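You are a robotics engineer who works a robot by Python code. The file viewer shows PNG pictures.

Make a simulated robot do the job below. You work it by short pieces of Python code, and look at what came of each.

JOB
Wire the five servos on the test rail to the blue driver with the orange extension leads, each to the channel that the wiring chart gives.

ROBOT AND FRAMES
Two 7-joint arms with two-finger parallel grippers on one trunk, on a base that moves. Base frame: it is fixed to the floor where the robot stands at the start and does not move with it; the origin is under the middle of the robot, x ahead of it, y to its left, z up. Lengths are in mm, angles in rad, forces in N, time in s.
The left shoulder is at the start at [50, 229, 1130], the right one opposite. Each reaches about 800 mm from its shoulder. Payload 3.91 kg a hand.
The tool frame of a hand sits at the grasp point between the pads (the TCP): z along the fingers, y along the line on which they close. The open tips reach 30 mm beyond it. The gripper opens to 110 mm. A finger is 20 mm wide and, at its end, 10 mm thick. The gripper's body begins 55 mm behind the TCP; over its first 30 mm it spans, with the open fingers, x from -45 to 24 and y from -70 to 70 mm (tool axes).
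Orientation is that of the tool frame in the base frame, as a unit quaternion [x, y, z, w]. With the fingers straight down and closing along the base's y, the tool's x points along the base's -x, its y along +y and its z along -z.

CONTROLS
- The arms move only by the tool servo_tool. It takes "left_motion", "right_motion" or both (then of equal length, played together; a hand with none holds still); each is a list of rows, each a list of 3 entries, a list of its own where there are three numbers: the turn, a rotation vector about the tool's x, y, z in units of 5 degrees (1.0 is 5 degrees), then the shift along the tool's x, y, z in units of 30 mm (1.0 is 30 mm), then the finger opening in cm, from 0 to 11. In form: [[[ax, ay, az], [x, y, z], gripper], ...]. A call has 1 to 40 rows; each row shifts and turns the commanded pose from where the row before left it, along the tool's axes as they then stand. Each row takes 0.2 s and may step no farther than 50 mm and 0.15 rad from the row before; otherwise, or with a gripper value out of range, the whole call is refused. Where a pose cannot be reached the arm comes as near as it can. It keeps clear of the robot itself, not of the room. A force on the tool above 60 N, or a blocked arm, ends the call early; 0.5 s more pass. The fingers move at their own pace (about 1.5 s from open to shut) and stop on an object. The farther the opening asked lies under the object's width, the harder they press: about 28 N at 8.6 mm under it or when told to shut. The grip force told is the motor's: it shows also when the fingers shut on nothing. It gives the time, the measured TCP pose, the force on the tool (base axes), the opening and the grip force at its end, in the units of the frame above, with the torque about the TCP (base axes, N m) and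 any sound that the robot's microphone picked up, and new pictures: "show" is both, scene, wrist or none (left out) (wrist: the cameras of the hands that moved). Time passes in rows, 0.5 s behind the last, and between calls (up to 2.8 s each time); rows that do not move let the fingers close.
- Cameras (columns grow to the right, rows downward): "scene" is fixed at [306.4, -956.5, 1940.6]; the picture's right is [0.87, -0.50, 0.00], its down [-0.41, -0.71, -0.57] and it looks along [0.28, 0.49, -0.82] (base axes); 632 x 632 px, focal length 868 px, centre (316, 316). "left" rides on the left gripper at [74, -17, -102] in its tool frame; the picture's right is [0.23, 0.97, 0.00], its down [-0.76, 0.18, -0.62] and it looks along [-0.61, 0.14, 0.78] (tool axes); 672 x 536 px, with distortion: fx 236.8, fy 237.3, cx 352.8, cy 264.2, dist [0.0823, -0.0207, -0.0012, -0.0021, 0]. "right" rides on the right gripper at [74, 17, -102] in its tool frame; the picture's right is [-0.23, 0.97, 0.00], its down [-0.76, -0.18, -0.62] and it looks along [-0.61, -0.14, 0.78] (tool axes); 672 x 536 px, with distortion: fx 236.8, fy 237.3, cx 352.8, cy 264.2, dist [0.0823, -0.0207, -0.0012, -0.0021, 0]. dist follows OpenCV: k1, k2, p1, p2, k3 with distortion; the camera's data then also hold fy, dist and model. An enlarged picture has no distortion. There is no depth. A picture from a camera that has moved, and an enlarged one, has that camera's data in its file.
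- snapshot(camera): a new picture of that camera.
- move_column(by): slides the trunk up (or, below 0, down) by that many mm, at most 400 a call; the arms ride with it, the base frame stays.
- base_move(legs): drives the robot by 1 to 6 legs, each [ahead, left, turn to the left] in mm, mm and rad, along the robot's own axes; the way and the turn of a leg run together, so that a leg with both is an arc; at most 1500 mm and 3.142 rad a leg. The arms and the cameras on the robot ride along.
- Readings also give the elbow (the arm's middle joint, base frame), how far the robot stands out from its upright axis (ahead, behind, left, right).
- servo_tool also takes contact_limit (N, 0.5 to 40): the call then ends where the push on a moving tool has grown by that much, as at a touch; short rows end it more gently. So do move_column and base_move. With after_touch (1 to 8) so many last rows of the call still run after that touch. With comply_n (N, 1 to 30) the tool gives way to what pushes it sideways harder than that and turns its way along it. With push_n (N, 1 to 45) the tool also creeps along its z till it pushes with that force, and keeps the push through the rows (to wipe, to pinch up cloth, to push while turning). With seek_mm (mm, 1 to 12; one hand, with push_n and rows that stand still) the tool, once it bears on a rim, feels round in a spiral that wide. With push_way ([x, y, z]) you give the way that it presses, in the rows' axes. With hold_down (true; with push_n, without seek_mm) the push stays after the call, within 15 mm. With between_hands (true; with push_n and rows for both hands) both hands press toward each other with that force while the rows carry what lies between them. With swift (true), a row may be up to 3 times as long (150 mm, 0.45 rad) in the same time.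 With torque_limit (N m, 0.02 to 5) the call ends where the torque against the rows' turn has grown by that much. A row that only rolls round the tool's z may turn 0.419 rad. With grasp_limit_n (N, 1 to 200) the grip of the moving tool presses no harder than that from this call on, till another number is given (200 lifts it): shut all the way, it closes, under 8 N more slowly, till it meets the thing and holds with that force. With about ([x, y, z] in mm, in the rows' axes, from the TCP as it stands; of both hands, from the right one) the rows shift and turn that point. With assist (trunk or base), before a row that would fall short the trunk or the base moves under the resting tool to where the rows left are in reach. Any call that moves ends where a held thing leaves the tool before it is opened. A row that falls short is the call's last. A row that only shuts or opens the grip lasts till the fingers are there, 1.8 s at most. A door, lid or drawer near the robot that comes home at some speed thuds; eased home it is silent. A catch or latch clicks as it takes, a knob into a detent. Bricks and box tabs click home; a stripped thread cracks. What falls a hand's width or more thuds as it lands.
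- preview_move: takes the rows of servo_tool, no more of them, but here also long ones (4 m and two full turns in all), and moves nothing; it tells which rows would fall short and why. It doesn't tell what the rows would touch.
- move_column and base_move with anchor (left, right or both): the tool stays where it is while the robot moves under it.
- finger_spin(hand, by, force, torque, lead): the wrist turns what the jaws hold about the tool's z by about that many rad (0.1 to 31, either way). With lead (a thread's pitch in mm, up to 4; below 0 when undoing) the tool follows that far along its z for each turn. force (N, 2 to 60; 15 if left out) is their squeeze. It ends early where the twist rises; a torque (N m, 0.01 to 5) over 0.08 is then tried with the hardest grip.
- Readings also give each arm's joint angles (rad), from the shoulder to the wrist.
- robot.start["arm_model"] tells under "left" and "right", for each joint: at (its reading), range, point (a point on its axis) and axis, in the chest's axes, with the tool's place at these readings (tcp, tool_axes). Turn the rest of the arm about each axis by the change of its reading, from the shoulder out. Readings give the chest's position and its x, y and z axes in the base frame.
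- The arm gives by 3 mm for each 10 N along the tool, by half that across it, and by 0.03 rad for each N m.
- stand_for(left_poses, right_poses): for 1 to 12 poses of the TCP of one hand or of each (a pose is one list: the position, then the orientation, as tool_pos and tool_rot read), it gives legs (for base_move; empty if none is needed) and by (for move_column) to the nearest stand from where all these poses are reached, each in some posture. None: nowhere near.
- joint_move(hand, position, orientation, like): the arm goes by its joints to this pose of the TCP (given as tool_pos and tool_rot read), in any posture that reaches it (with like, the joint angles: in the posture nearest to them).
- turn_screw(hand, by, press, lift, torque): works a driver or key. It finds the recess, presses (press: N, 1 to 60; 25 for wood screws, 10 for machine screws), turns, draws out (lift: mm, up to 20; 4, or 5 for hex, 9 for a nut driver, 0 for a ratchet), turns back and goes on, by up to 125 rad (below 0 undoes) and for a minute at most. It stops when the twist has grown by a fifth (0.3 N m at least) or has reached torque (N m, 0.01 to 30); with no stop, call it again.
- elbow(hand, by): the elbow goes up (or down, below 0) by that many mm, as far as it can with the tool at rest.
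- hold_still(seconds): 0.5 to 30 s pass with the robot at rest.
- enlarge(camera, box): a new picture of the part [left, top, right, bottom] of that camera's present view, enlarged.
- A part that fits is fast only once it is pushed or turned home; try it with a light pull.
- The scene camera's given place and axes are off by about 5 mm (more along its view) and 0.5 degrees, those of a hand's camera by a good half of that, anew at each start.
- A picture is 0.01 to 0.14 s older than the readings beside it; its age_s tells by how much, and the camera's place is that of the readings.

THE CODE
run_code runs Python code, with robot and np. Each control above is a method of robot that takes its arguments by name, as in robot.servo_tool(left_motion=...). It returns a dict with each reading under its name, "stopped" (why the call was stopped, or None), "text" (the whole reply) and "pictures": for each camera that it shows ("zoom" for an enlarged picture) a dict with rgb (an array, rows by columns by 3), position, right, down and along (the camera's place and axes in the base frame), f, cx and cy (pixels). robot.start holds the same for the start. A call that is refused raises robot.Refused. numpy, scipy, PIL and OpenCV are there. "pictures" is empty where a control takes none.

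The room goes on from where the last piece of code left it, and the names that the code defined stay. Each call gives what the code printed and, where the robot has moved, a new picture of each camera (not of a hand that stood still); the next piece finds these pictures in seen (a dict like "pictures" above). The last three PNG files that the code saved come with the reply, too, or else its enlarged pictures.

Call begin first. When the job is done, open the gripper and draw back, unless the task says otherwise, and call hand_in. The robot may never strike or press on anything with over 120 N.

Request:
begin()

```text
The code runs in /workdir/runs/start0.
time_s: 0.0
left_tool_pos: [416.7, -18.7, 1056.5]
left_tool_rot: [-0.001, 1.0, 0.0, 0.0]
left_force: [0.0, -0.3, 0.2]
left_torque: [-0.03, 0.02, -0.02]
left_grip_width: 110.2
left_finger_force: 0.0
left_joint angles: [1.957, 0.199, -1.663, 1.583, -1.194, 1.555, -1.778]
left_elbow: [337.5, 269.6, 1243.9]
right_tool_pos: [281.2, -389.3, 1041.2]
right_tool_rot: [-0.001, 1.0, -0.001, 0.0]
right_force: [-0.4, -0.6, -0.1]
right_torque: [-0.02, 0.0, 0.04]
right_grip_width: 110.1
right_finger_force: 0.1
right_joint angles: [0.747, 1.792, -0.45, 2.248, -1.25, 1.705, -2.569]
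right_elbow: [20.5, -533.5, 1188.2]
trunk travel left (down, up): [-350.0, 153.0]
robot x, y, heading: [0.0, -0.8, -0.003]
stands out: [461.0, 295.0, 326.0, 601.0]
chest position: [-0.5, 0.5, 1130.9]
chest axes: [[1.0, 0.0, 0.0], [0.0, 1.0, 0.0], [0.0, 0.0, 1.0]]
at 0 s; pictures: scene, right, left
```

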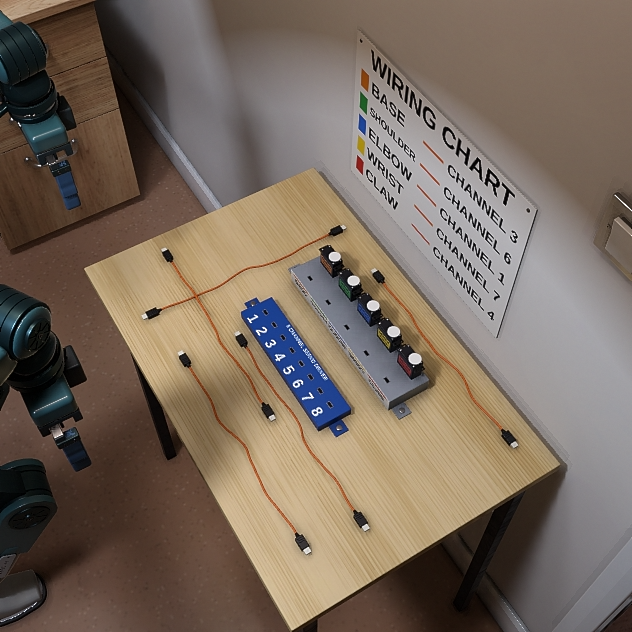

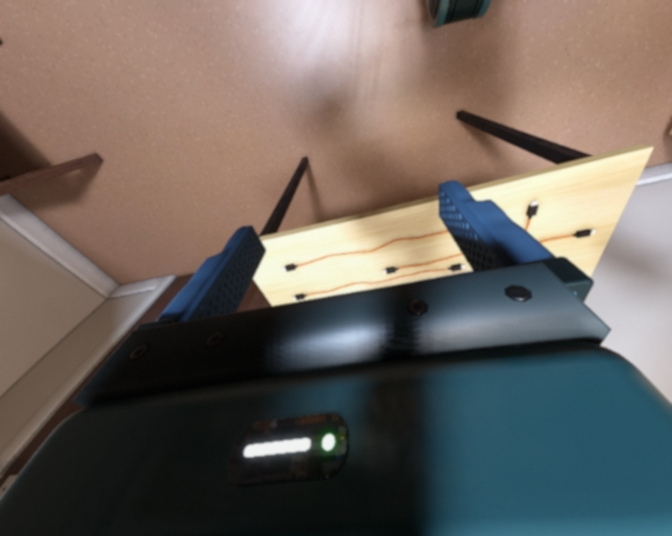

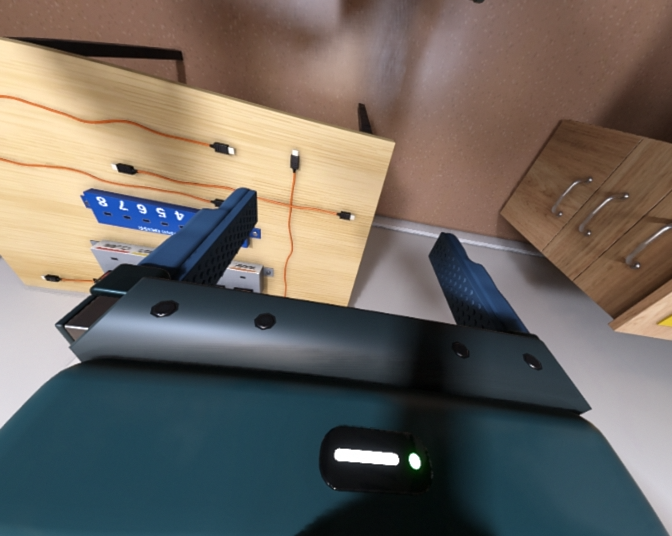

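```python
print(robot.start.keys())
print(robot.start['arm_model'])
for k,v in robot.start['pictures'].items():
    print(k,{a:b for a,b in v.items() if a!='rgb'})
from PIL import Image
def save(p,name):
    Image.fromarray(p['rgb']).save(name)
r=robot.enlarge(camera='scene',box=[340,20,560,340]); save(r['pictures']['zoom'],'a.png')
print({a:b for a,b in r['pictures']['zoom'].items() if a!='rgb'}, r['pictures']['zoom']['rgb'].shape)
r=robot.enlarge(camera='scene',box=[280,230,450,430]); save(r['pictures']['zoom'],'b.png')
r=robot.enlarge(camera='scene',box=[220,280,380,440]); save(r['pictures']['zoom'],'c.png')
```

```text
dict_keys(['stopped', 'text', 'time_s', 'left_tool_pos', 'left_tool_rot', 'left_force', 'left_torque', 'left_grip_width', 'left_finger_force', 'left_joint angles', 'left_elbow', 'right_tool_pos', 'right_tool_rot', 'right_force', 'right_torque', 'right_grip_width', 'right_finger_force', 'right_joint angles', 'right_elbow', 'trunk travel left (down, up)', 'robot x, y, heading', 'stands out', 'chest position', 'chest axes', 'pictures', 'arm_model'])
{'left': {'at': [1.95582, 0.19967, -1.66312, 1.58232, -1.19433, 1.55456, -1.77779], 'range': [[-1.15192, 2.96706], [-0.40143, 2.56563], [-2.56563, 2.56563], [0.03491, 2.51327], [-2.86234, 2.86234], [-2.00713, 2.00713], [-3.00197, 3.00197]], 'point': [[50.0, 164.6, 0.0], [50.0, 229.0, 0.0], [134.5, 247.4, 34.2], [335.9, 270.9, 113.9], [374.0, 180.8, 119.8], [416.3, -18.8, 116.6], [416.3, -18.8, 61.6]], 'axis': [[0.0, -1.0, 0.0], [-0.3756, 0.0, 0.9268], [-0.9084, -0.1983, -0.3682], [0.3571, 0.0903, -0.9297], [-0.207, 0.9782, 0.0155], [0.9783, 0.2071, 0.0005], [-0.0006, 0.0006, 1.0]], 'slides': [False, False, False, False, False, False, False], 'tcp': [416.4, -18.9, -73.4], 'tool_axes': [[-1.0, -0.0016, -0.0006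], [-0.0016, 1.0, -0.0006], [0.0006, -0.0006, -1.0]]}, 'right': {'at': [0.74735, 1.79176, -0.45099, 2.24729, -1.24931, 1.70466, -2.56965], 'range': [[-1.15192, 2.96706], [-0.40143, 2.56563], [-2.56563, 2.56563], [0.03491, 2.51327], [-2.86234, 2.86234], [-2.00713, 2.00713], [-3.00197, 3.00197]], 'point': [[50.0, -164.6, 0.0], [50.0, -229.0, 0.0], [36.1, -319.7, 14.9], [22.8, -533.4, 55.8], [112.4, -498.3, 74.9], [282.4, -388.9, 102.0], [282.4, -388.9, 47.0]], 'axis': [[0.0, -1.0, 0.0], [-0.7335, 0.0, -0.6797], [-0.149, -0.9757, 0.1607], [-0.2772, 0.1972, 0.9403], [0.8334, 0.5364, 0.1332], [-0.5413, 0.8409, 0.0001], [-0.0003, -0.0001, -1.0]], 'slides': [False, False, False, False, False, False, False], 'tcp': [282.3, -388.9, -88.0], 'tool_axes': [[-1.0, 0.0, 0.0003], [0.0, 1.0, -0.0001], [-0.0003, -0.0001, -1.0]]}}
scene {'position': array([ 306.4, -956.5, 1940.6]), 'right': array([ 0.8668, -0.4987,  0.    ]), 'down': array([-0.4104, -0.7134, -0.568 ]), 'along': array([ 0.2833,  0.4924, -0.823 ]), 'f': 868.2, 'cx': 316.0, 'cy': 316.0, 'age_s': 0.046}
right {'position': array([ 206.8, -371.8, 1144.8]), 'right': array([ 2.269e-01,  9.739e-01, -1.000e-04]), 'down': array([ 0.7622, -0.1776,  0.6225]), 'along': array([ 0.6062, -0.1414, -0.7826]), 'f': 236.8, 'cx': 352.8, 'cy': 264.2, 'fy': 237.3, 'dist': array([ 0.0823, -0.0207, -0.0012, -0.0021,  0.    ]), 'model': 'radial', 'age_s': 0.04}
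left {'position': array([ 343.6,  -34.6, 1157.8]), 'right': array([-2.289e-01,  9.735e-01, -5.000e-04]), 'down': array([0.7615, 0.1794, 0.6228]), 'along': array([ 0.6063,  0.1422, -0.7825]), 'f': 236.8, 'cx': 352.8, 'cy': 264.2, 'fy': 237.3, 'dist': array([ 0.0823, -0.0207, -0.0012, -0.0021,  0.    ]), 'model': 'radial', 'age_s': 0.034}
{'position': array([ 306.4, -956.5, 1940.6]), 'right': array([ 0.8668, -0.4987,  0.    ]), 'down': array([-0.4104, -0.7134, -0.568 ]), 'along': array([ 0.2833,  0.4924, -0.823 ]), 'f': 1714.7, 'cx': 51.3, 'cy': 584.6, 'age_s': 0.046} (632, 632, 3)
at 0 s; pictures: a.png, b.png, c.png
```

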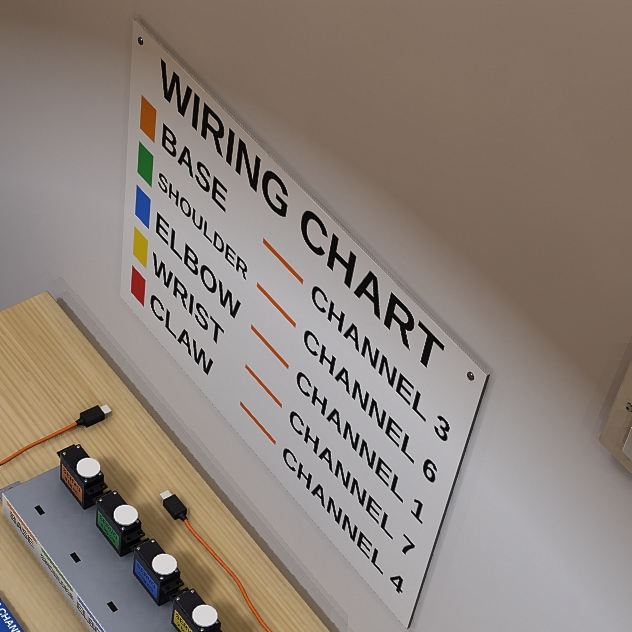

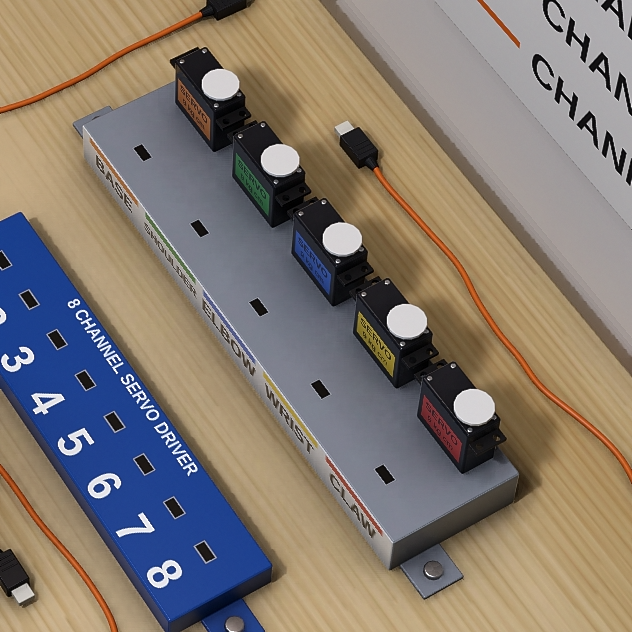

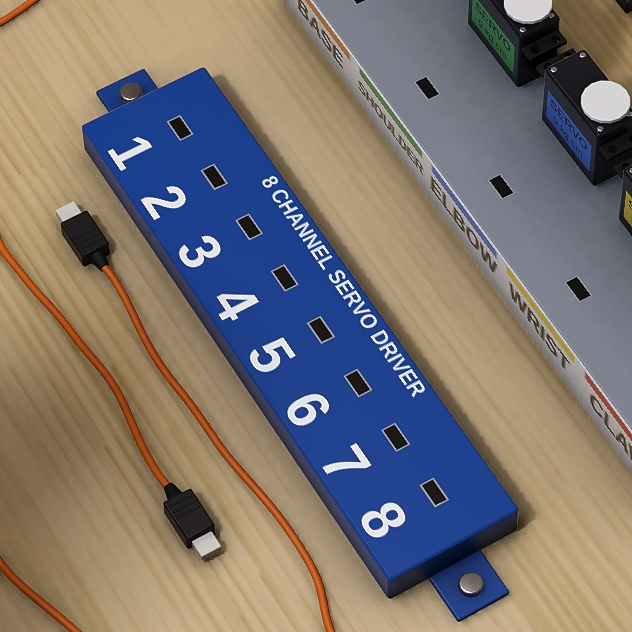

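```python
def zoom(cam,box,name=None):
    r=robot.enlarge(camera=cam,box=box); p=r['pictures']['zoom']
    if name: save(p,name)
    return p
zoom('scene',[285,490,385,590],'a.png')
zoom('scene',[285,350,355,420],'b.png')
zoom('left',[190,120,330,240],'c.png')
```

```text
at 0 s; pictures: a.png, b.png, c.png
```

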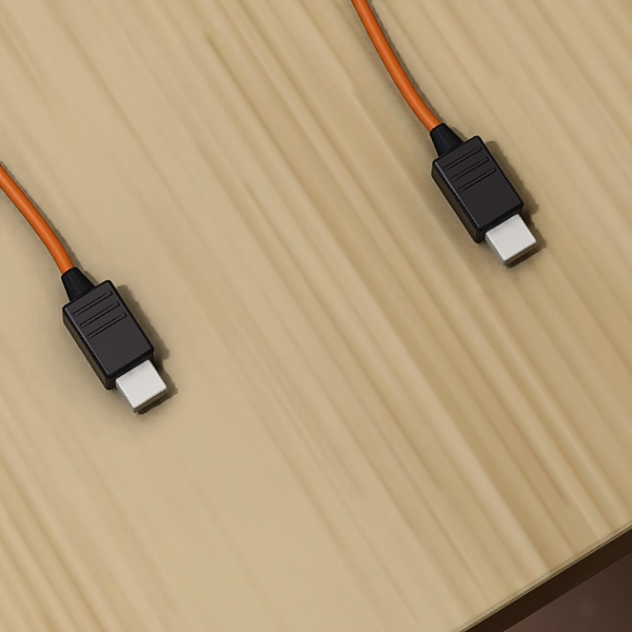

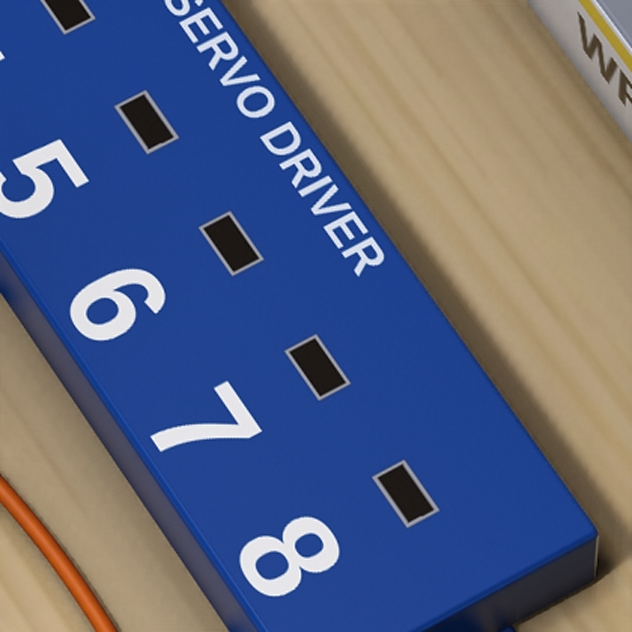

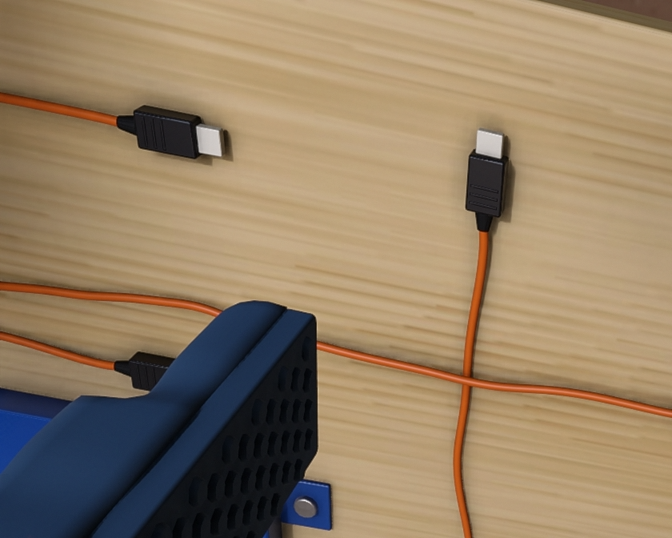

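```python
import cv2
from scipy.spatial.transform import Rotation as Rot
def ray(p,u,v):
    if 'dist' in p and p.get('dist') is not None:
        K=np.array([[p['f'],0,p['cx']],[0,p.get('fy',p['f']),p['cy']],[0,0,1]])
        x,y=cv2.undistortPointsIter(np.array([[[u,v]]],float),K,np.array(p['dist']),None,None,(3,100,1e-9))[0,0]
    else:
        x=(u-p['cx'])/p['f'];y=(v-p['cy'])/p.get('fy',p['f'])
    d=np.array(p['along'])+x*np.array(p['right'])+y*np.array(p['down'])
    return np.array(p['position'],float),d/np.linalg.norm(d)
def onz(p,u,v,z):
    o,d=ray(p,u,v); return o+d*(z-o[2])/d[2]
def tri(rs):
    A=np.zeros((3,3));b=np.zeros(3)
    for o,d in rs:
        M=np.eye(3)-np.outer(d,d);A+=M;b+=M@o
    X=np.linalg.solve(A,b)
    return X,[float(np.linalg.norm((np.eye(3)-np.outer(d,d))@(X-o))) for o,d in rs]
def proj(p,X):
    d=np.array(X,float)-p['position']
    x=d@p['right']/(d@p['along']);y=d@p['down']/(d@p['along'])
    if p.get('dist') is not None:
        k1,k2,p1,p2,k3=p['dist'];r2=x*x+y*y
        c=1+k1*r2+k2*r2*r2+k3*r2**3
        x,y=x*c+2*p1*x*y+p2*(r2+2*x*x),y*c+p1*(r2+2*y*y)+2*p2*x*y
    return np.array([p['cx']+p['f']*x,p['cy']+p.get('fy',p['f'])*y])
np.set_printoptions(precision=1,suppress=True,linewidth=160)
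S0=robot.start['pictures']['scene'];L0=robot.start['pictures']['left'];R0=robot.start['pictures']['right']
for s,l in [((151,314),(295,162)),((167,255),(344,215)),((184,359),(222,148)),((268,411),(125,168)),((85,268),(395,141))]:
    print(tri([ray(S0,*s),ray(L0,*l)]))
for s,l in [((151,314),(533,210)),((303,542),(290,267)),((361,520),(299,296)),((85,268),(653,147))]:
    print('R',tri([ray(S0,*s),ray(R0,*l)]))
```

```text
(array([ 479.1, -100. ,  744.7]), [1.2253459204452544, 1.2253459204454709])
(array([552.3,  -2.4, 748.5]), [2.9974355639766372, 2.9974355639767682])
(array([ 487.7, -209.8,  746.5]), [2.7317818132727933, 2.731781813272599])
(array([ 560. , -360.8,  744.6]), [3.741457436553808, 3.74145743655378])
(array([416.4,  50.2, 740.1]), [4.345711483540282, 4.34571148354017])
R (array([482.2, -91.4, 728.7]), [2.710580375295889, 2.710580375295943])
R (array([ 500.8, -574.8,  745.7]), [7.973592794099936, 7.97359279409993])
R (array([ 589.7, -588.4,  745.5]), [7.739822455207799, 7.739822455207831])
R (array([424.5,  81.7, 702.5]), [0.9580034502989759, 0.9580034502989092])
at 0 s; pictures: none, as the robot has not moved
```

```python
def topmap(p,z,x0,x1,y0,y1,s,name=None,grid=50):
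    # image: up=+x, left=+y
    xs=np.arange(x1,x0,-1/s);ys=np.arange(y1,y0,-1/s)
    X,Y=np.meshgrid(xs,ys,indexing='ij')
    P=np.stack([X,Y,np.full_like(X,z)],-1)-p['position']
    a=P@p['along'];x=P@p['right']/a;y=P@p['down']/a
    if p.get('dist') is not None:
        k1,k2,p1,p2,k3=p['dist'];r2=x*x+y*y
        c=1+k1*r2+k2*r2*r2+k3*r2**3
        x,y=x*c+2*p1*x*y+p2*(r2+2*x*x),y*c+p1*(r2+2*y*y)+2*p2*x*y
    u=p['cx']+p['f']*x;v=p['cy']+p.get('fy',p['f'])*y
    im=cv2.remap(p['rgb'],u.astype(np.float32),v.astype(np.float32),cv2.INTER_CUBIC)
    im=np.ascontiguousarray(im)
    if grid:
        ov=im.copy()
        for gx in np.arange(np.ceil(x0/grid)*grid,x1,grid):
            r=int(round((x1-gx)*s));cv2.line(ov,(0,r),(im.shape[1],r),(255,255,255),1);cv2.putText(im,str(int(gx)),(2,r-2),0,0.4,(255,0,255),1);cv2.putText(ov,str(int(gx)),(2,r-2),0,0.4,(255,0,255),1)
        for gy in np.arange(np.ceil(y0/grid)*grid,y1,grid):
            c=int(round((y1-gy)*s));cv2.line(ov,(c,0),(c,im.shape[0]),(255,255,255),1);cv2.putText(im,str(int(gy)),(c+2,12),0,0.4,(255,0,255),1);cv2.putText(ov,str(int(gy)),(c+2,12),0,0.4,(255,0,255),1)
        im=cv2.addWeighted(im,0.7,ov,0.3,0)
    if name: Image.fromarray(im).save(name)
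    return im
pz=zoom('scene',[70,140,590,632])
topmap(pz,745,380,1000,-750,100,1.4,'a.png');
for u,v in [(85,268),(313,169),(561,464),(292,630)]: print(onz(S0,u,v,740))
```

```text
[420.7  51.4 740. ]
[884.2  59.2 740. ]
[ 904.1 -656.2  740. ]
[ 435.9 -666.8  740. ]
at 0 s; pictures: a.png
```

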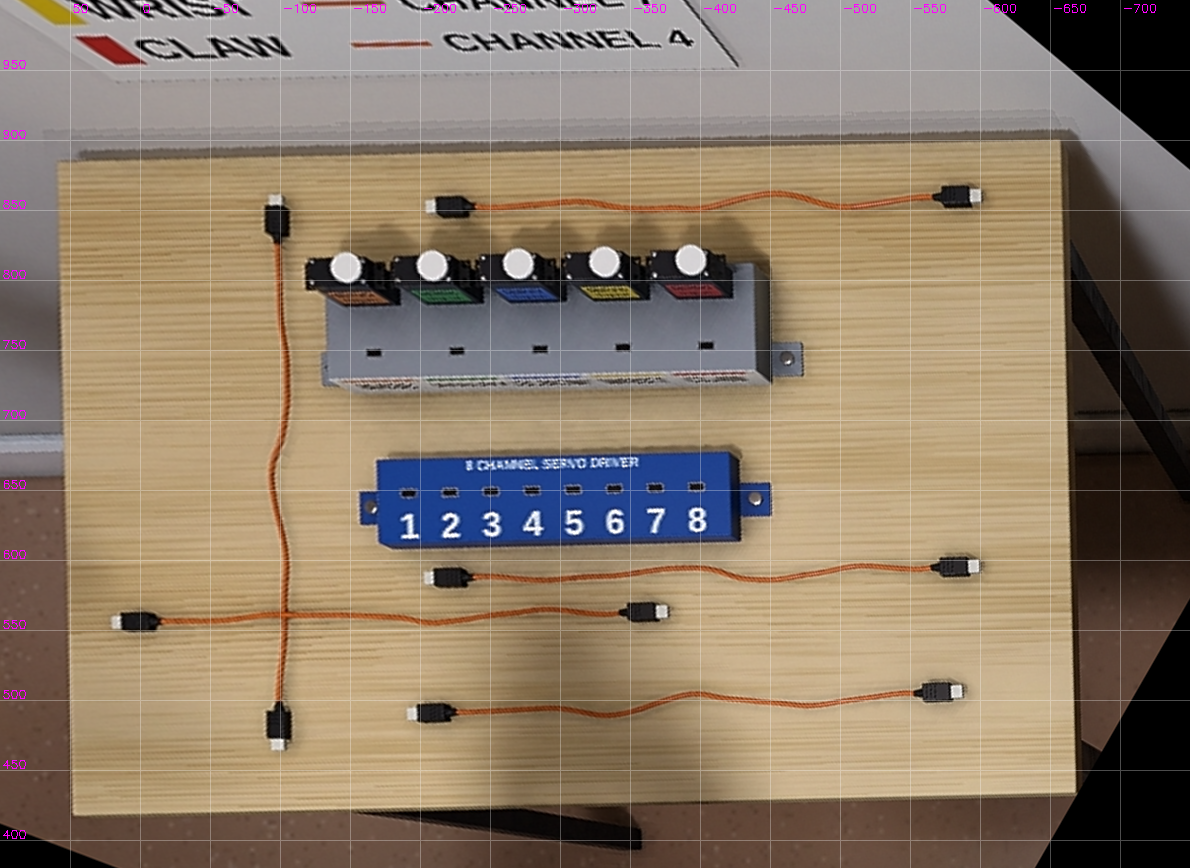

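```python
import time
zoom('scene',[0,80,140,220],'a.png')
zoom('scene',[0,340,140,480],'b.png')
zoom('scene',[460,400,580,520],'c.png')
print(repr(robot.start['left_tool_rot']),repr(robot.start['left_tool_pos']))
print(robot.preview_move(left_motion=[[[0,0,1],[1,0,0],5]]))
```

```text
[-0.001, 1.0, 0.0, 0.0] [416.7, -18.7, 1056.5]
{'stopped': None, 'text': 'every row is in reach', 'every row is in reach': '', 'pictures': {}}
at 0 s; pictures: scene, a.png, b.png, c.png
```

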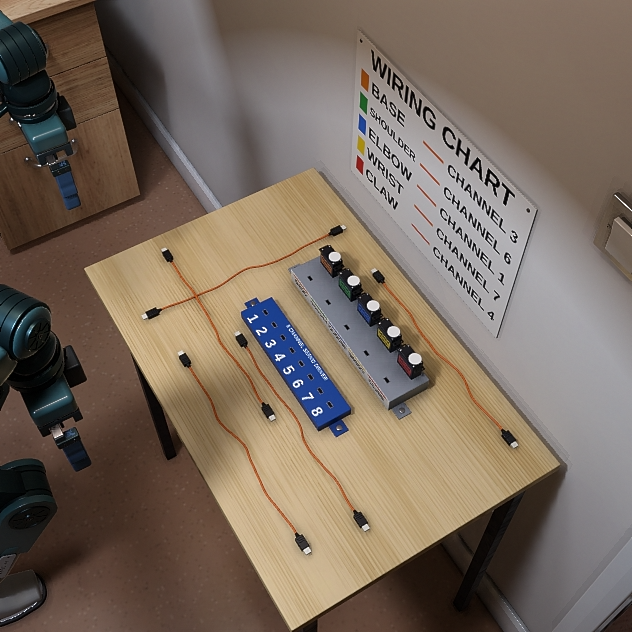

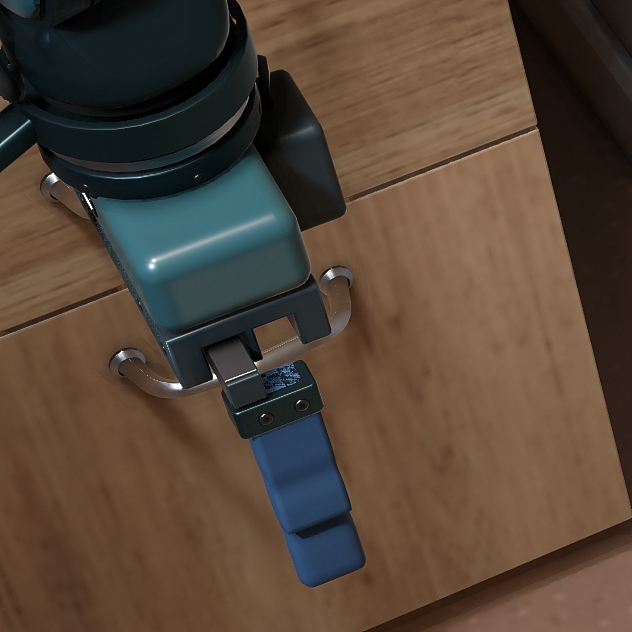

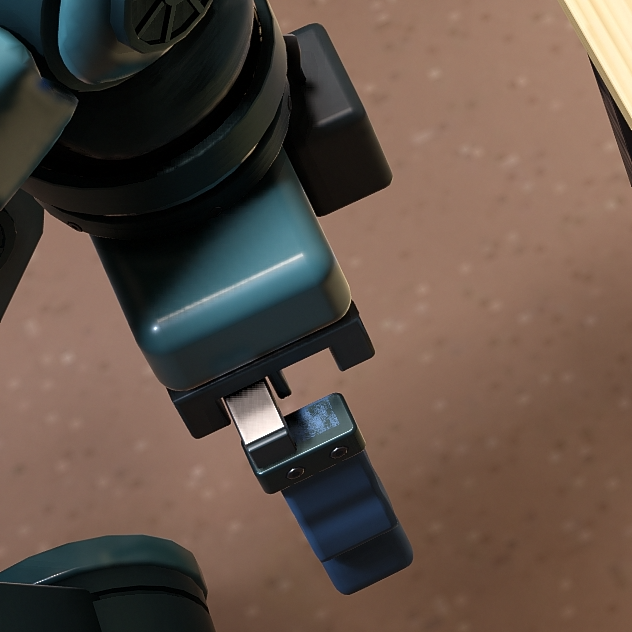

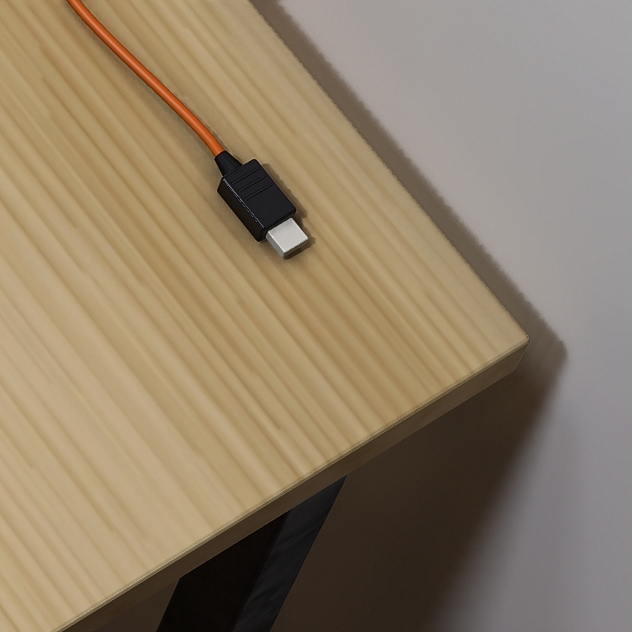

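```python
ST={}
def upd(r):
    for k,v in r.items():
        if k not in('pictures','text'): ST[k]=v
    return r
upd(robot.start)
GR={'left':11.0,'right':11.0}
def pose(h):
    return np.array(ST[h+'_tool_pos'],float),Rot.from_quat(ST[h+'_tool_rot']).as_matrix()
def mkR(z,x):
    z=np.array(z,float);z/=np.linalg.norm(z);x=np.array(x,float);x=x-z*(x@z);x/=np.linalg.norm(x)
    return np.stack([x,np.cross(z,x),z],1)
def rows_to(p0,R0_,p1,R1,g,step=20,rstep=0.08,nmin=1):
    rv=Rot.from_matrix(R0_.T@R1).as_rotvec()
    n=int(max(nmin,np.ceil(np.linalg.norm(p1-p0)/step),np.ceil(np.linalg.norm(rv)/rstep)))
    rows=[];R=R0_.copy();dR=Rot.from_rotvec(rv/n).as_matrix()
    for i in range(n):
        rows.append([(rv/n/np.radians(5)).tolist(),(R.T@(p1-p0)/n/30).tolist(),float(g)])
        R=R@dR
    return rows
def brief(h,r=None):
    p,R=pose(h)
    print(h,'pos',p,'z',np.round(R[:,2],3).tolist(),'x',np.round(R[:,0],3).tolist(),'F',ST[h+'_force'],'w',ST[h+'_grip_width'],'ff',ST[h+'_finger_force'],'stop',ST.get('stopped'))
def run_rows(h,rows,**kw):
    r=None
    for i in range(0,len(rows),40):
        r=upd(robot.servo_tool(**{h+'_motion':rows[i:i+40]},**kw))
        if r['stopped']: print('STOPPED',r['stopped']);break
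    return r
def goto(h,p=None,R=None,g=None,step=20,rstep=0.08,quiet=False,**kw):
    p0,R0_=pose(h)
    p=p0 if p is None else np.array(p,float);R=R0_ if R is None else R
    if g is not None: GR[h]=g
    r=run_rows(h,rows_to(p0,R0_,p,R,GR[h],step,rstep),**kw)
    p1,R1=pose(h)
    if not quiet:
        brief(h);print('  err',p1-p,np.round(np.degrees(Rot.from_matrix(R1@R.T).as_rotvec()),2).tolist(),'q',ST[h+'_joint angles'])
    return r
AM=robot.start['arm_model']
def fk(h,q,chest=None,full=False):
    m=AM[h];R=np.eye(3);t=np.zeros(3);pts=[];axs=[]
    for i in range(7):
        a=np.array(m['axis'][i]);pt=np.array(m['point'][i])
        pts.append(R@pt+t);axs.append(R@a)
        Ri=Rot.from_rotvec(a/np.linalg.norm(a)*(q[i]-m['at'][i])).as_matrix()
        t=R@(pt-Ri@pt)+t;R=R@Ri
    p=R@np.array(m['tcp'])+t;RR=R@np.array(m['tool_axes']).T
    if chest is None: chest=(np.array(ST['chest position']),np.array(ST['chest axes']).T)
    c,C=chest
    if full: return C@p+c,C@RR,np.array(pts)@C.T+c,np.array(axs)@C.T
    return C@p+c,C@RR
print(fk('left',ST['left_joint angles']),fk('right',ST['right_joint angles']))
r=upd(robot.base_move(legs=[[0,-280,0]]));print(r['text'])
```

```text
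(array([ 415.5,  -18.6, 1057.8]), array([[-1., -0.,  0.],
       [-0.,  1.,  0.],
       [-0.,  0., -1.]])) (array([ 281.8, -388.4, 1043. ]), array([[-1.,  0.,  0.],
       [ 0.,  1., -0.],
       [-0., -0., -1.]]))
time_s: 3.1
left_tool_pos: [415.2, -306.7, 1056.7]
left_tool_rot: [0.002, 1.0, 0.001, 0.0]
left_force: [0.4, 0.0, -0.3]
left_torque: [0.02, 0.02, 0.04]
left_grip_width: 110.2
left_finger_force: 0.1
left_joint angles: [1.957, 0.199, -1.663, 1.583, -1.194, 1.555, -1.778]
left_elbow: [334.7, -14.2, 1246.1]
right_tool_pos: [278.4, -675.6, 1042.6]
right_tool_rot: [0.003, 1.0, 0.0, -0.001]
right_force: [-0.2, -0.2, -0.1]
right_torque: [0.01, -0.02, 0.0]
right_grip_width: 110.1
right_finger_force: 0.1
right_joint angles: [0.747, 1.792, -0.45, 2.248, -1.25, 1.705, -2.569]
right_elbow: [17.0, -819.3, 1186.4]
trunk travel left (down, up): [-350.0, 153.0]
robot x, y, heading: [0.4, -286.1, -0.002]
stands out: [461.0, 295.0, 326.0, 601.0]
chest position: [-1.3, -284.8, 1129.5]
chest axes: [[1.0, -0.0054, 0.0], [0.0054, 1.0, -0.0002], [0.0, 0.0002, 1.0]]
at 3 s; pictures: scene, right, left
```

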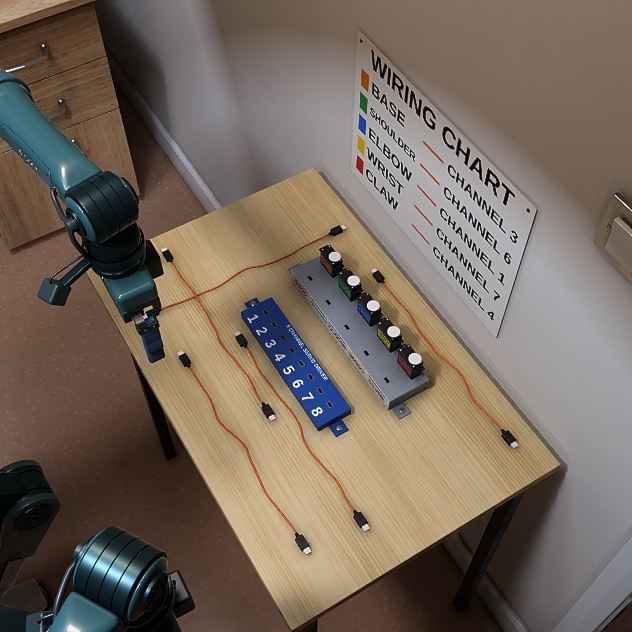

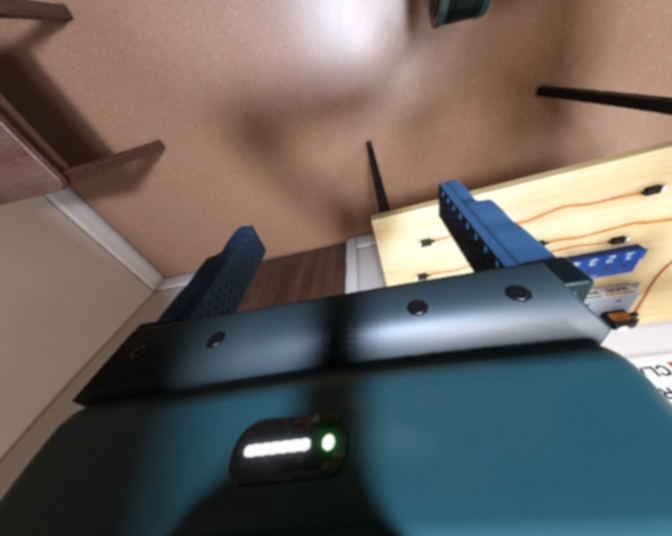

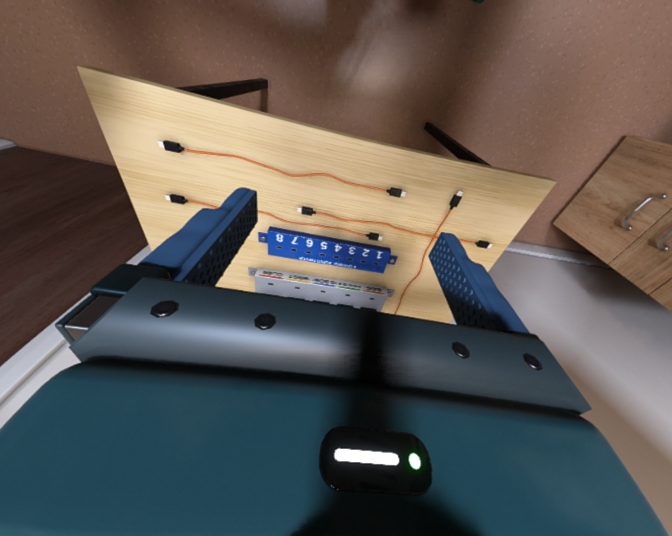

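```python
def tdir(a,n,th,cfg='A'):
    a=np.array(a,float);n=np.array(n,float);t=np.radians(th)
    z=np.cos(t)*a-np.sin(t)*n;x=np.sin(t)*a+np.cos(t)*n
    return mkR(z,x if cfg=='A' else -x)
def qp(p,R): return list(map(float,p))+Rot.from_matrix(R).as_quat().tolist()
p=zoom('scene',[20,190,190,370])
im=np.ascontiguousarray(p['rgb']);P,R=pose('left')
for t in [(0,0,0),(0,-55,30),(10,-65,30),(-10,-65,30),(74,-17,-102),(24,-70,-55),(-45,-70,-55),(0,0,-190)]:
    u=proj(p,P+R@np.array(t));cv2.circle(im,tuple(int(a) for a in u),3,(255,0,0),-1)
Image.fromarray(im).save('a.png')
up=[0,0,1]
for h in ['left','right']:
  for cfg in 'AB':
    for nm,tip,a,n in [('railB',(737,-180,780),(0,0,-1),(-1,0,0)),('railC',(737,-412,780),(0,0,-1),(-1,0,0)),('E+',(490,-215,745),(0,1,0),up),('E-',(505,-565,745),(0,-1,0),up),('Bfar',(835,-98,745),(1,0,0),up),('Bnear',(490,-98,745),(-1,0,0),up)]:
        R=tdir(a,n,45,cfg);pp=np.array(tip)-30*R[:,2]
        r=robot.stand_for(**{h+'_poses':[qp(pp,R)]})
        print(h,cfg,nm,r['text'].replace('\n',' ')[:150])
```

```text
left A railB legs: [[75.0, 0.0, 0.0]] by: -100.0
left A railC legs: [[150.0, -150.0, 0.0]] by: 0.0
left A E+ legs: [[75.0, -75.0, 0.0]] by: 0.0
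left A E- legs: [[75.0, -75.0, 0.0]] by: -100.0
left A Bfar legs: [[225.0, 0.0, 0.0]] by: 0.0
left A Bnear legs: [[150.0, 0.0, 0.0]] by: -100.0
left B railB legs: [[75.0, 0.0, 0.0]] by: -100.0
left B railC legs: [[150.0, -150.0, 0.0]] by: 0.0
left B E+ legs: [[75.0, -75.0, 0.0]] by: 0.0
left B E- legs: [[75.0, -75.0, 0.0]] by: -100.0
left B Bfar legs: [[225.0, 0.0, 0.0]] by: 0.0
left B Bnear legs: [[150.0, 0.0, 0.0]] by: -100.0
right A railB legs: [[150.0, 150.0, 0.0]] by: 0.0
right A railC legs: [[75.0, 0.0, 0.0]] by: -100.0
right A E+ legs: [] by: -100.0
right A E- legs: [] by: -100.0
right A Bfar legs: [[150.0, 150.0, 0.0], [0.0, 0.0, 0.524]] by: 0.0
right A Bnear legs: [[150.0, 150.0, 0.0], [0.0, 0.0, 0.262]] by: -100.0
right B railB legs: [[150.0, 150.0, 0.0]] by: 0.0
right B railC legs: [[75.0, 0.0, 0.0]] by: -100.0
right B E+ legs: [] by: -100.0
right B E- legs: [] by: -100.0
right B Bfar legs: [[150.0, 150.0, 0.0], [0.0, 0.0, 0.524]] by: 0.0
right B Bnear legs: [[150.0, 150.0, 0.0], [0.0, 0.0, 0.262]] by: -100.0
at 3 s; pictures: scene, a.png
```

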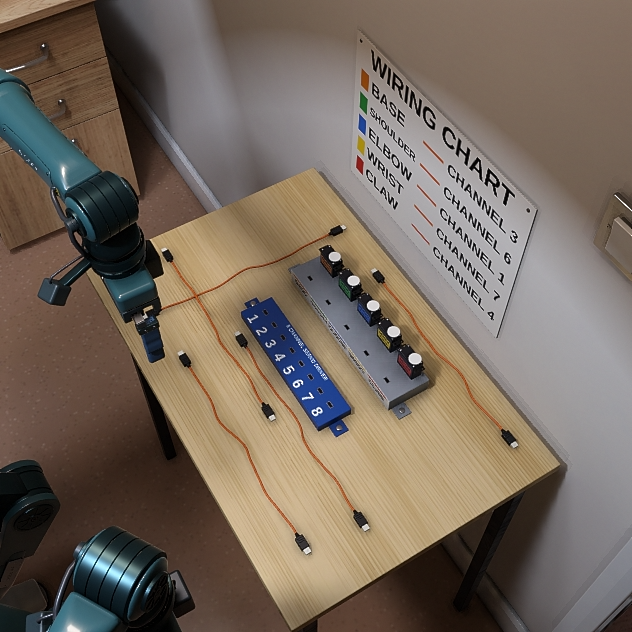

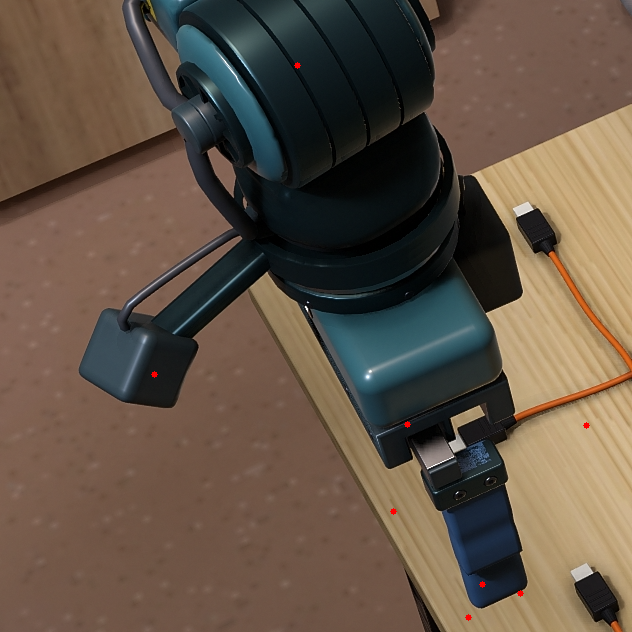

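```python
print('base bit',onz(S0,45,595,60),onz(S0,45,595,150), 'knee',onz(S0,55,490,500),onz(S0,55,490,600))
print('leg',onz(S0,170,456,0),onz(S0,461,606,0))
L1=seen['left'] if 'left' in seen else None
print(onz(L0,364,104,0),onz(L0,180,55,0),onz(R0,461,116,0),onz(R0,306,160,0),'wheel',onz(R0,440,25,60),onz(R0,490,8,60))
print(tri([ray(S0,45,590),ray(R0,460,20)]))
```

```text
base bit [  83.6 -173.2   60. ] [  94.2 -210.7  150. ] knee [ 214.9 -188.6  500. ] [ 221.2 -241.9  600. ]
leg [457.8  22.1   0. ] [ 864.  -629.2    0. ]
[439.3  34.    0. ] [ 465.4 -630.6    0. ] [452.8  18.9   0. ] [ 461.9 -647.8    0. ] wheel [177.9 -82.4  60. ] [178.4  64.   60. ]
(array([ 120. ,  -17.6, -139.7]), [80.98265136226621, 80.98265136226627])
at 3 s; pictures: none, as the robot has not moved
```

```python
r=upd(robot.base_move(legs=[[150,0,0]]));print(r['stopped'])
r=upd(robot.move_column(by=-70));print(r['text'])
```

```text
None
time_s: 6.2
left_tool_pos: [566.6, -305.5, 987.1]
left_tool_rot: [0.001, 1.0, 0.0, 0.002]
left_force: [0.7, 0.3, -0.3]
left_torque: [-0.02, 0.01, -0.05]
left_grip_width: 110.2
left_finger_force: 0.0
left_joint angles: [1.957, 0.199, -1.662, 1.581, -1.194, 1.557, -1.778]
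left_elbow: [486.8, -17.5, 1174.8]
right_tool_pos: [430.4, -674.7, 972.4]
right_tool_rot: [0.001, 1.0, 0.0, 0.0]
right_force: [1.0, 0.2, 0.6]
right_torque: [-0.02, 0.01, -0.01]
right_grip_width: 110.1
right_finger_force: 0.1
right_joint angles: [0.744, 1.794, -0.445, 2.248, -1.246, 1.703, -2.569]
right_elbow: [173.5, -819.5, 1116.9]
trunk travel left (down, up): [-280.0, 223.0]
robot x, y, heading: [150.3, -284.9, -0.001]
stands out: [461.0, 295.0, 326.0, 601.0]
chest position: [149.4, -285.4, 1060.9]
chest axes: [[1.0, -0.0015, 0.0002], [0.0015, 1.0, -0.0001], [-0.0002, 0.0001, 1.0]]
at 6 s; pictures: scene, right, left
```

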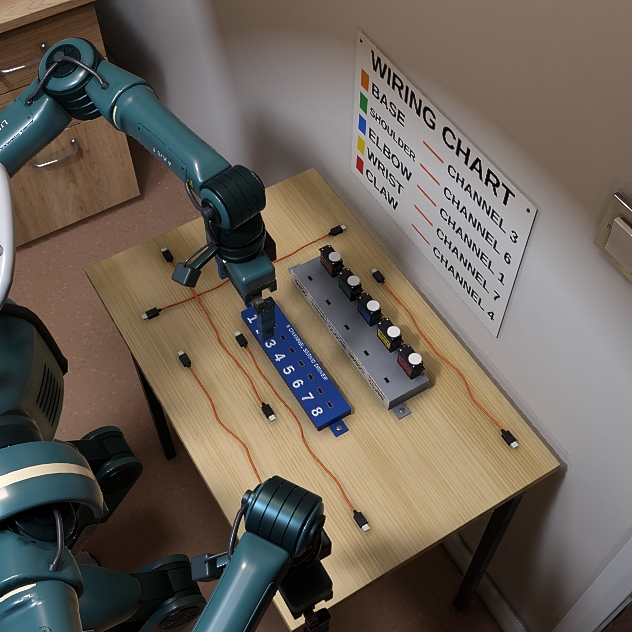

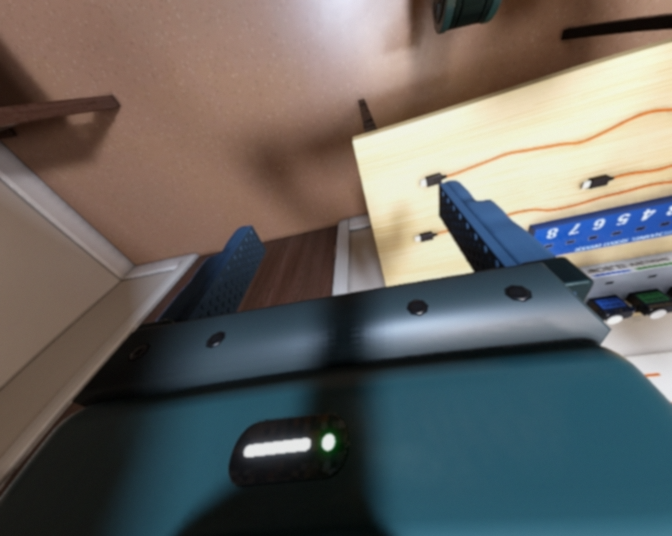

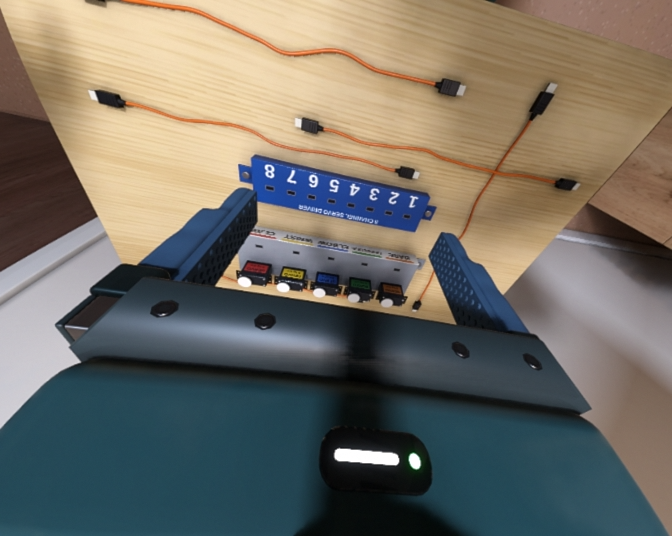

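```python
Rd=mkR([0,0,-1],[-1,0,0])
goto('left',[690,-300,900],Rd)
p=robot.snapshot(camera='left')['pictures']['left']
def zat(cam,X,half,p=None,name=None):
    if p is None: p=robot.snapshot(camera=cam)['pictures'][cam]
    u,v=proj(p,X)
    H,W=p['rgb'].shape[:2]
    hw=half;hh=half*H/W
    u=min(max(u,hw),W-hw);v=min(max(v,hh),H-hh)
    return zoom(cam,[int(round(u-hw)),int(round(v-hh)),int(round(u+hw)),int(round(v+hh))],name)
z=zat('left',[640,-290,762],56,p,'a.png');print({a:b for a,b in z.items() if a!='rgb'})
print({a:b for a,b in p.items() if a!='rgb'})
z=zat('left',[737,-296,770],56,p,'b.png')
z=zat('left',[590,-220,745],56,p,'c.png')
```

```text
left pos [ 689.8 -298.6  898.8] z [-0.004, -0.0, -1.0] x [-1.0, -0.002, 0.004] F [-0.3, 0.0, 0.0] w 110.2 ff 0.0 stop None
  err [-0.2  1.4 -1.2] [0.0, 0.23, 0.11] q [1.735, 0.049, -1.761, 1.054, -1.335, 1.499, -2.161]
{'position': array([ 617.7, -316.3, 1000.5]), 'right': array([-0.2,  1. , -0. ]), 'down': array([0.8, 0.2, 0.6]), 'along': array([ 0.6,  0.1, -0.8]), 'f': 1451.6, 'cx': 190.5, 'cy': 1156.9, 'age_s': 0.03}
{'position': array([ 617.7, -316.3, 1000.5]), 'right': array([-0.2,  1. , -0. ]), 'down': array([0.8, 0.2, 0.6]), 'along': array([ 0.6,  0.1, -0.8]), 'f': 236.8, 'cx': 352.8, 'cy': 264.2, 'fy': 237.3, 'dist': array([ 0.1, -0. , -0. , -0. ,  0. ]), 'model': 'radial', 'age_s': 0.03}
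at 8 s; pictures: scene, left, a.png, b.png, c.png
```

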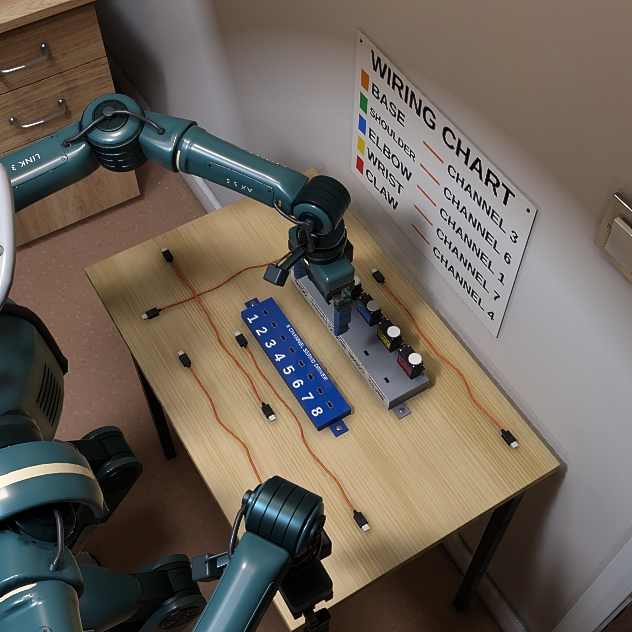

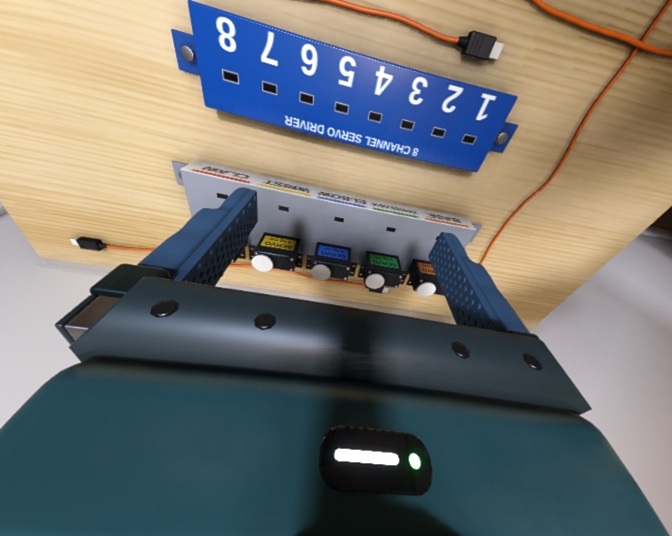

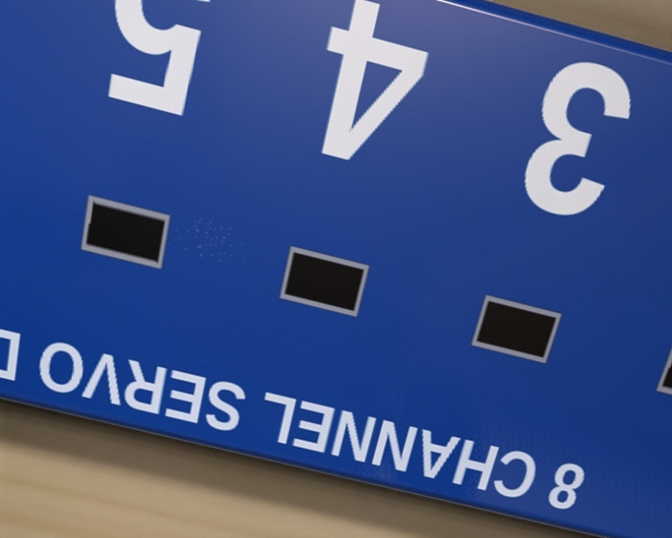

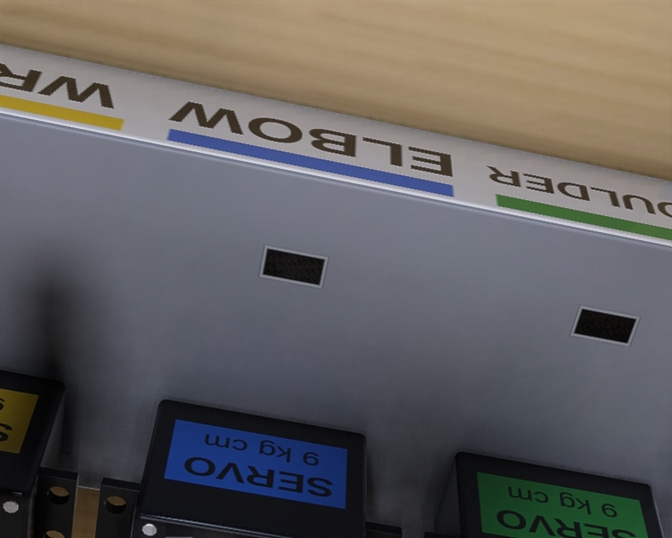

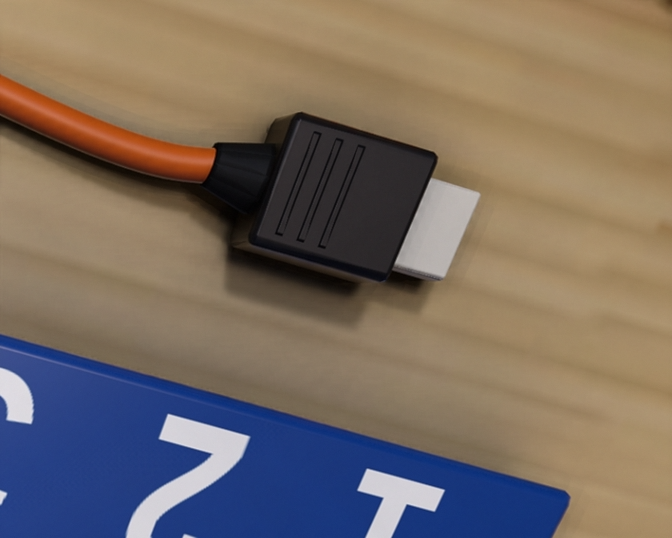

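```python
SOCK={}
for i in range(8):
    SOCK['D%d'%(i+1)]=None
dz=762;rz=770
d1=onz(S0,265.3,312.2,dz);d8=onz(S0,330,404.6,dz)
for i in range(8): SOCK['D%d'%(i+1)]=d1+(d8-d1)*i/7
r1=onz(S0,280+17+142*200/632-32,230+152*200/632,rz)
zb=zoom('scene',[280,230,450,430])
r1=onz(zb,142,152,rz);r5=onz(zb,385,474,rz)
for i in range(5): SOCK['R%d'%(i+1)]=r1+(r5-r1)*i/4
print(SOCK)
def rectify(z,C,ex,ey,hx,hy,s):
    a=np.arange(-hx*s,hx*s+1)/s;b=np.arange(-hy*s,hy*s+1)/s
    A,B=np.meshgrid(a,b)
    P=np.array(C)+A[...,None]*np.array(ex)+B[...,None]*np.array(ey)-z['position']
    d=P@z['along'];u=z['cx']+z['f']*(P@z['right'])/d;v=z['cy']+z['f']*(P@z['down'])/d
    return cv2.remap(z['rgb'],u.astype(np.float32),v.astype(np.float32),cv2.INTER_LINEAR,borderValue=(255,0,255))
def find_sock(z,C,rad=13):
    s=8;ex=np.array([0,-1.,0]);ey=np.array([-1.,0,0])
    im=rectify(z,C,ex,ey,rad+7,rad+4,s)
    g=cv2.GaussianBlur(im.max(2),(0,0),1.0)
    thr=0.5*(np.percentile(g,1.5)+np.median(g))
    n,lab,st,cen=cv2.connectedComponentsWithStats((g<thr).astype(np.uint8))
    best=None
    for i in range(1,n):
        w,h,ar=st[i,2]/s,st[i,3]/s,st[i,4]/s/s
        if 8.5<w<13 and 3.8<h<7.5 and ar>0.82*w*h:
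            o=(cen[i]-[(rad+7)*s,(rad+4)*s])/s
            if best is None or np.linalg.norm(o)<np.linalg.norm(best[0]): best=(o,w,h,ar)
    if best is None: return None
    return np.array(C)+best[0][0]*ex+best[0][1]*ey,best[1:]
def cam_R(p): 
    M=np.stack([p['right'],p['down'],p['along']],1);U,_,V=np.linalg.svd(M);return U@V
VIEWS=[]
def collect(cam,names=None):
    r=robot.snapshot(camera=cam);p=r['pictures'][cam];obs={}
    H,W=p['rgb'].shape[:2]
    for k,C in SOCK.items():
        if names and k not in names: continue
        if (C-p['position'])@p['along']<20: continue
        u,v=proj(p,C)
        if not(15<u<W-15 and 15<v<H-15): continue
        if cam!='scene' and v>300: continue
        z=zat(cam,C,56,p)
        f=find_sock(z,C)
        if f is None: continue
        d=cam_R(z).T@(f[0]-z['position']);obs[k]=d[:2]/d[2]
        last=f
    V=dict(cam=cam,pos=np.array(p['position']),R=cam_R(p),obs=obs,st=dict(ST))
    VIEWS.append(V);print(cam,list(obs),last if obs else None)
    return V
t=time.time();collect('left');print(time.time()-t)
collect('scene')
print(robot.snapshot(camera='left').keys())
```

```text
{'D1': array([ 643.2, -202.9,  762. ]), 'D2': array([ 643.9, -231.9,  762. ]), 'D3': array([ 644.6, -260.9,  762. ]), 'D4': array([ 645.3, -289.9,  762. ]), 'D5': array([ 646. , -318.9,  762. ]), 'D6': array([ 646.7, -347.9,  762. ]), 'D7': array([ 647.4, -376.9,  762. ]), 'D8': array([ 648.1, -405.9,  762. ]), 'R1': array([ 739.3, -183.6,  770. ]), 'R2': array([ 740.6, -241.7,  770. ]), 'R3': array([ 741.9, -299.9,  770. ]), 'R4': array([ 743.3, -358.1,  770. ]), 'R5': array([ 744.6, -416.3,  770. ])}
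left ['D1', 'D2', 'D3', 'D4', 'D5', 'D6', 'D7', 'D8', 'R2', 'R3', 'R4', 'R5'] (array([ 740.8, -420. ,  770. ]), (np.float64(10.0), np.float64(5.25), np.float64(46.296875)))
8.328492641448975
scene ['D1', 'D2', 'D3', 'D4', 'D5', 'D6', 'D7', 'D8', 'R4', 'R5'] (array([ 744.3, -416.4,  770. ]), (np.float64(10.375), np.float64(5.375), np.float64(52.34375)))
dict_keys(['stopped', 'text', 'taken', 'pictures'])
at 8 s; pictures: 077_zoom.png, 078_zoom.png, 079_zoom.png
```

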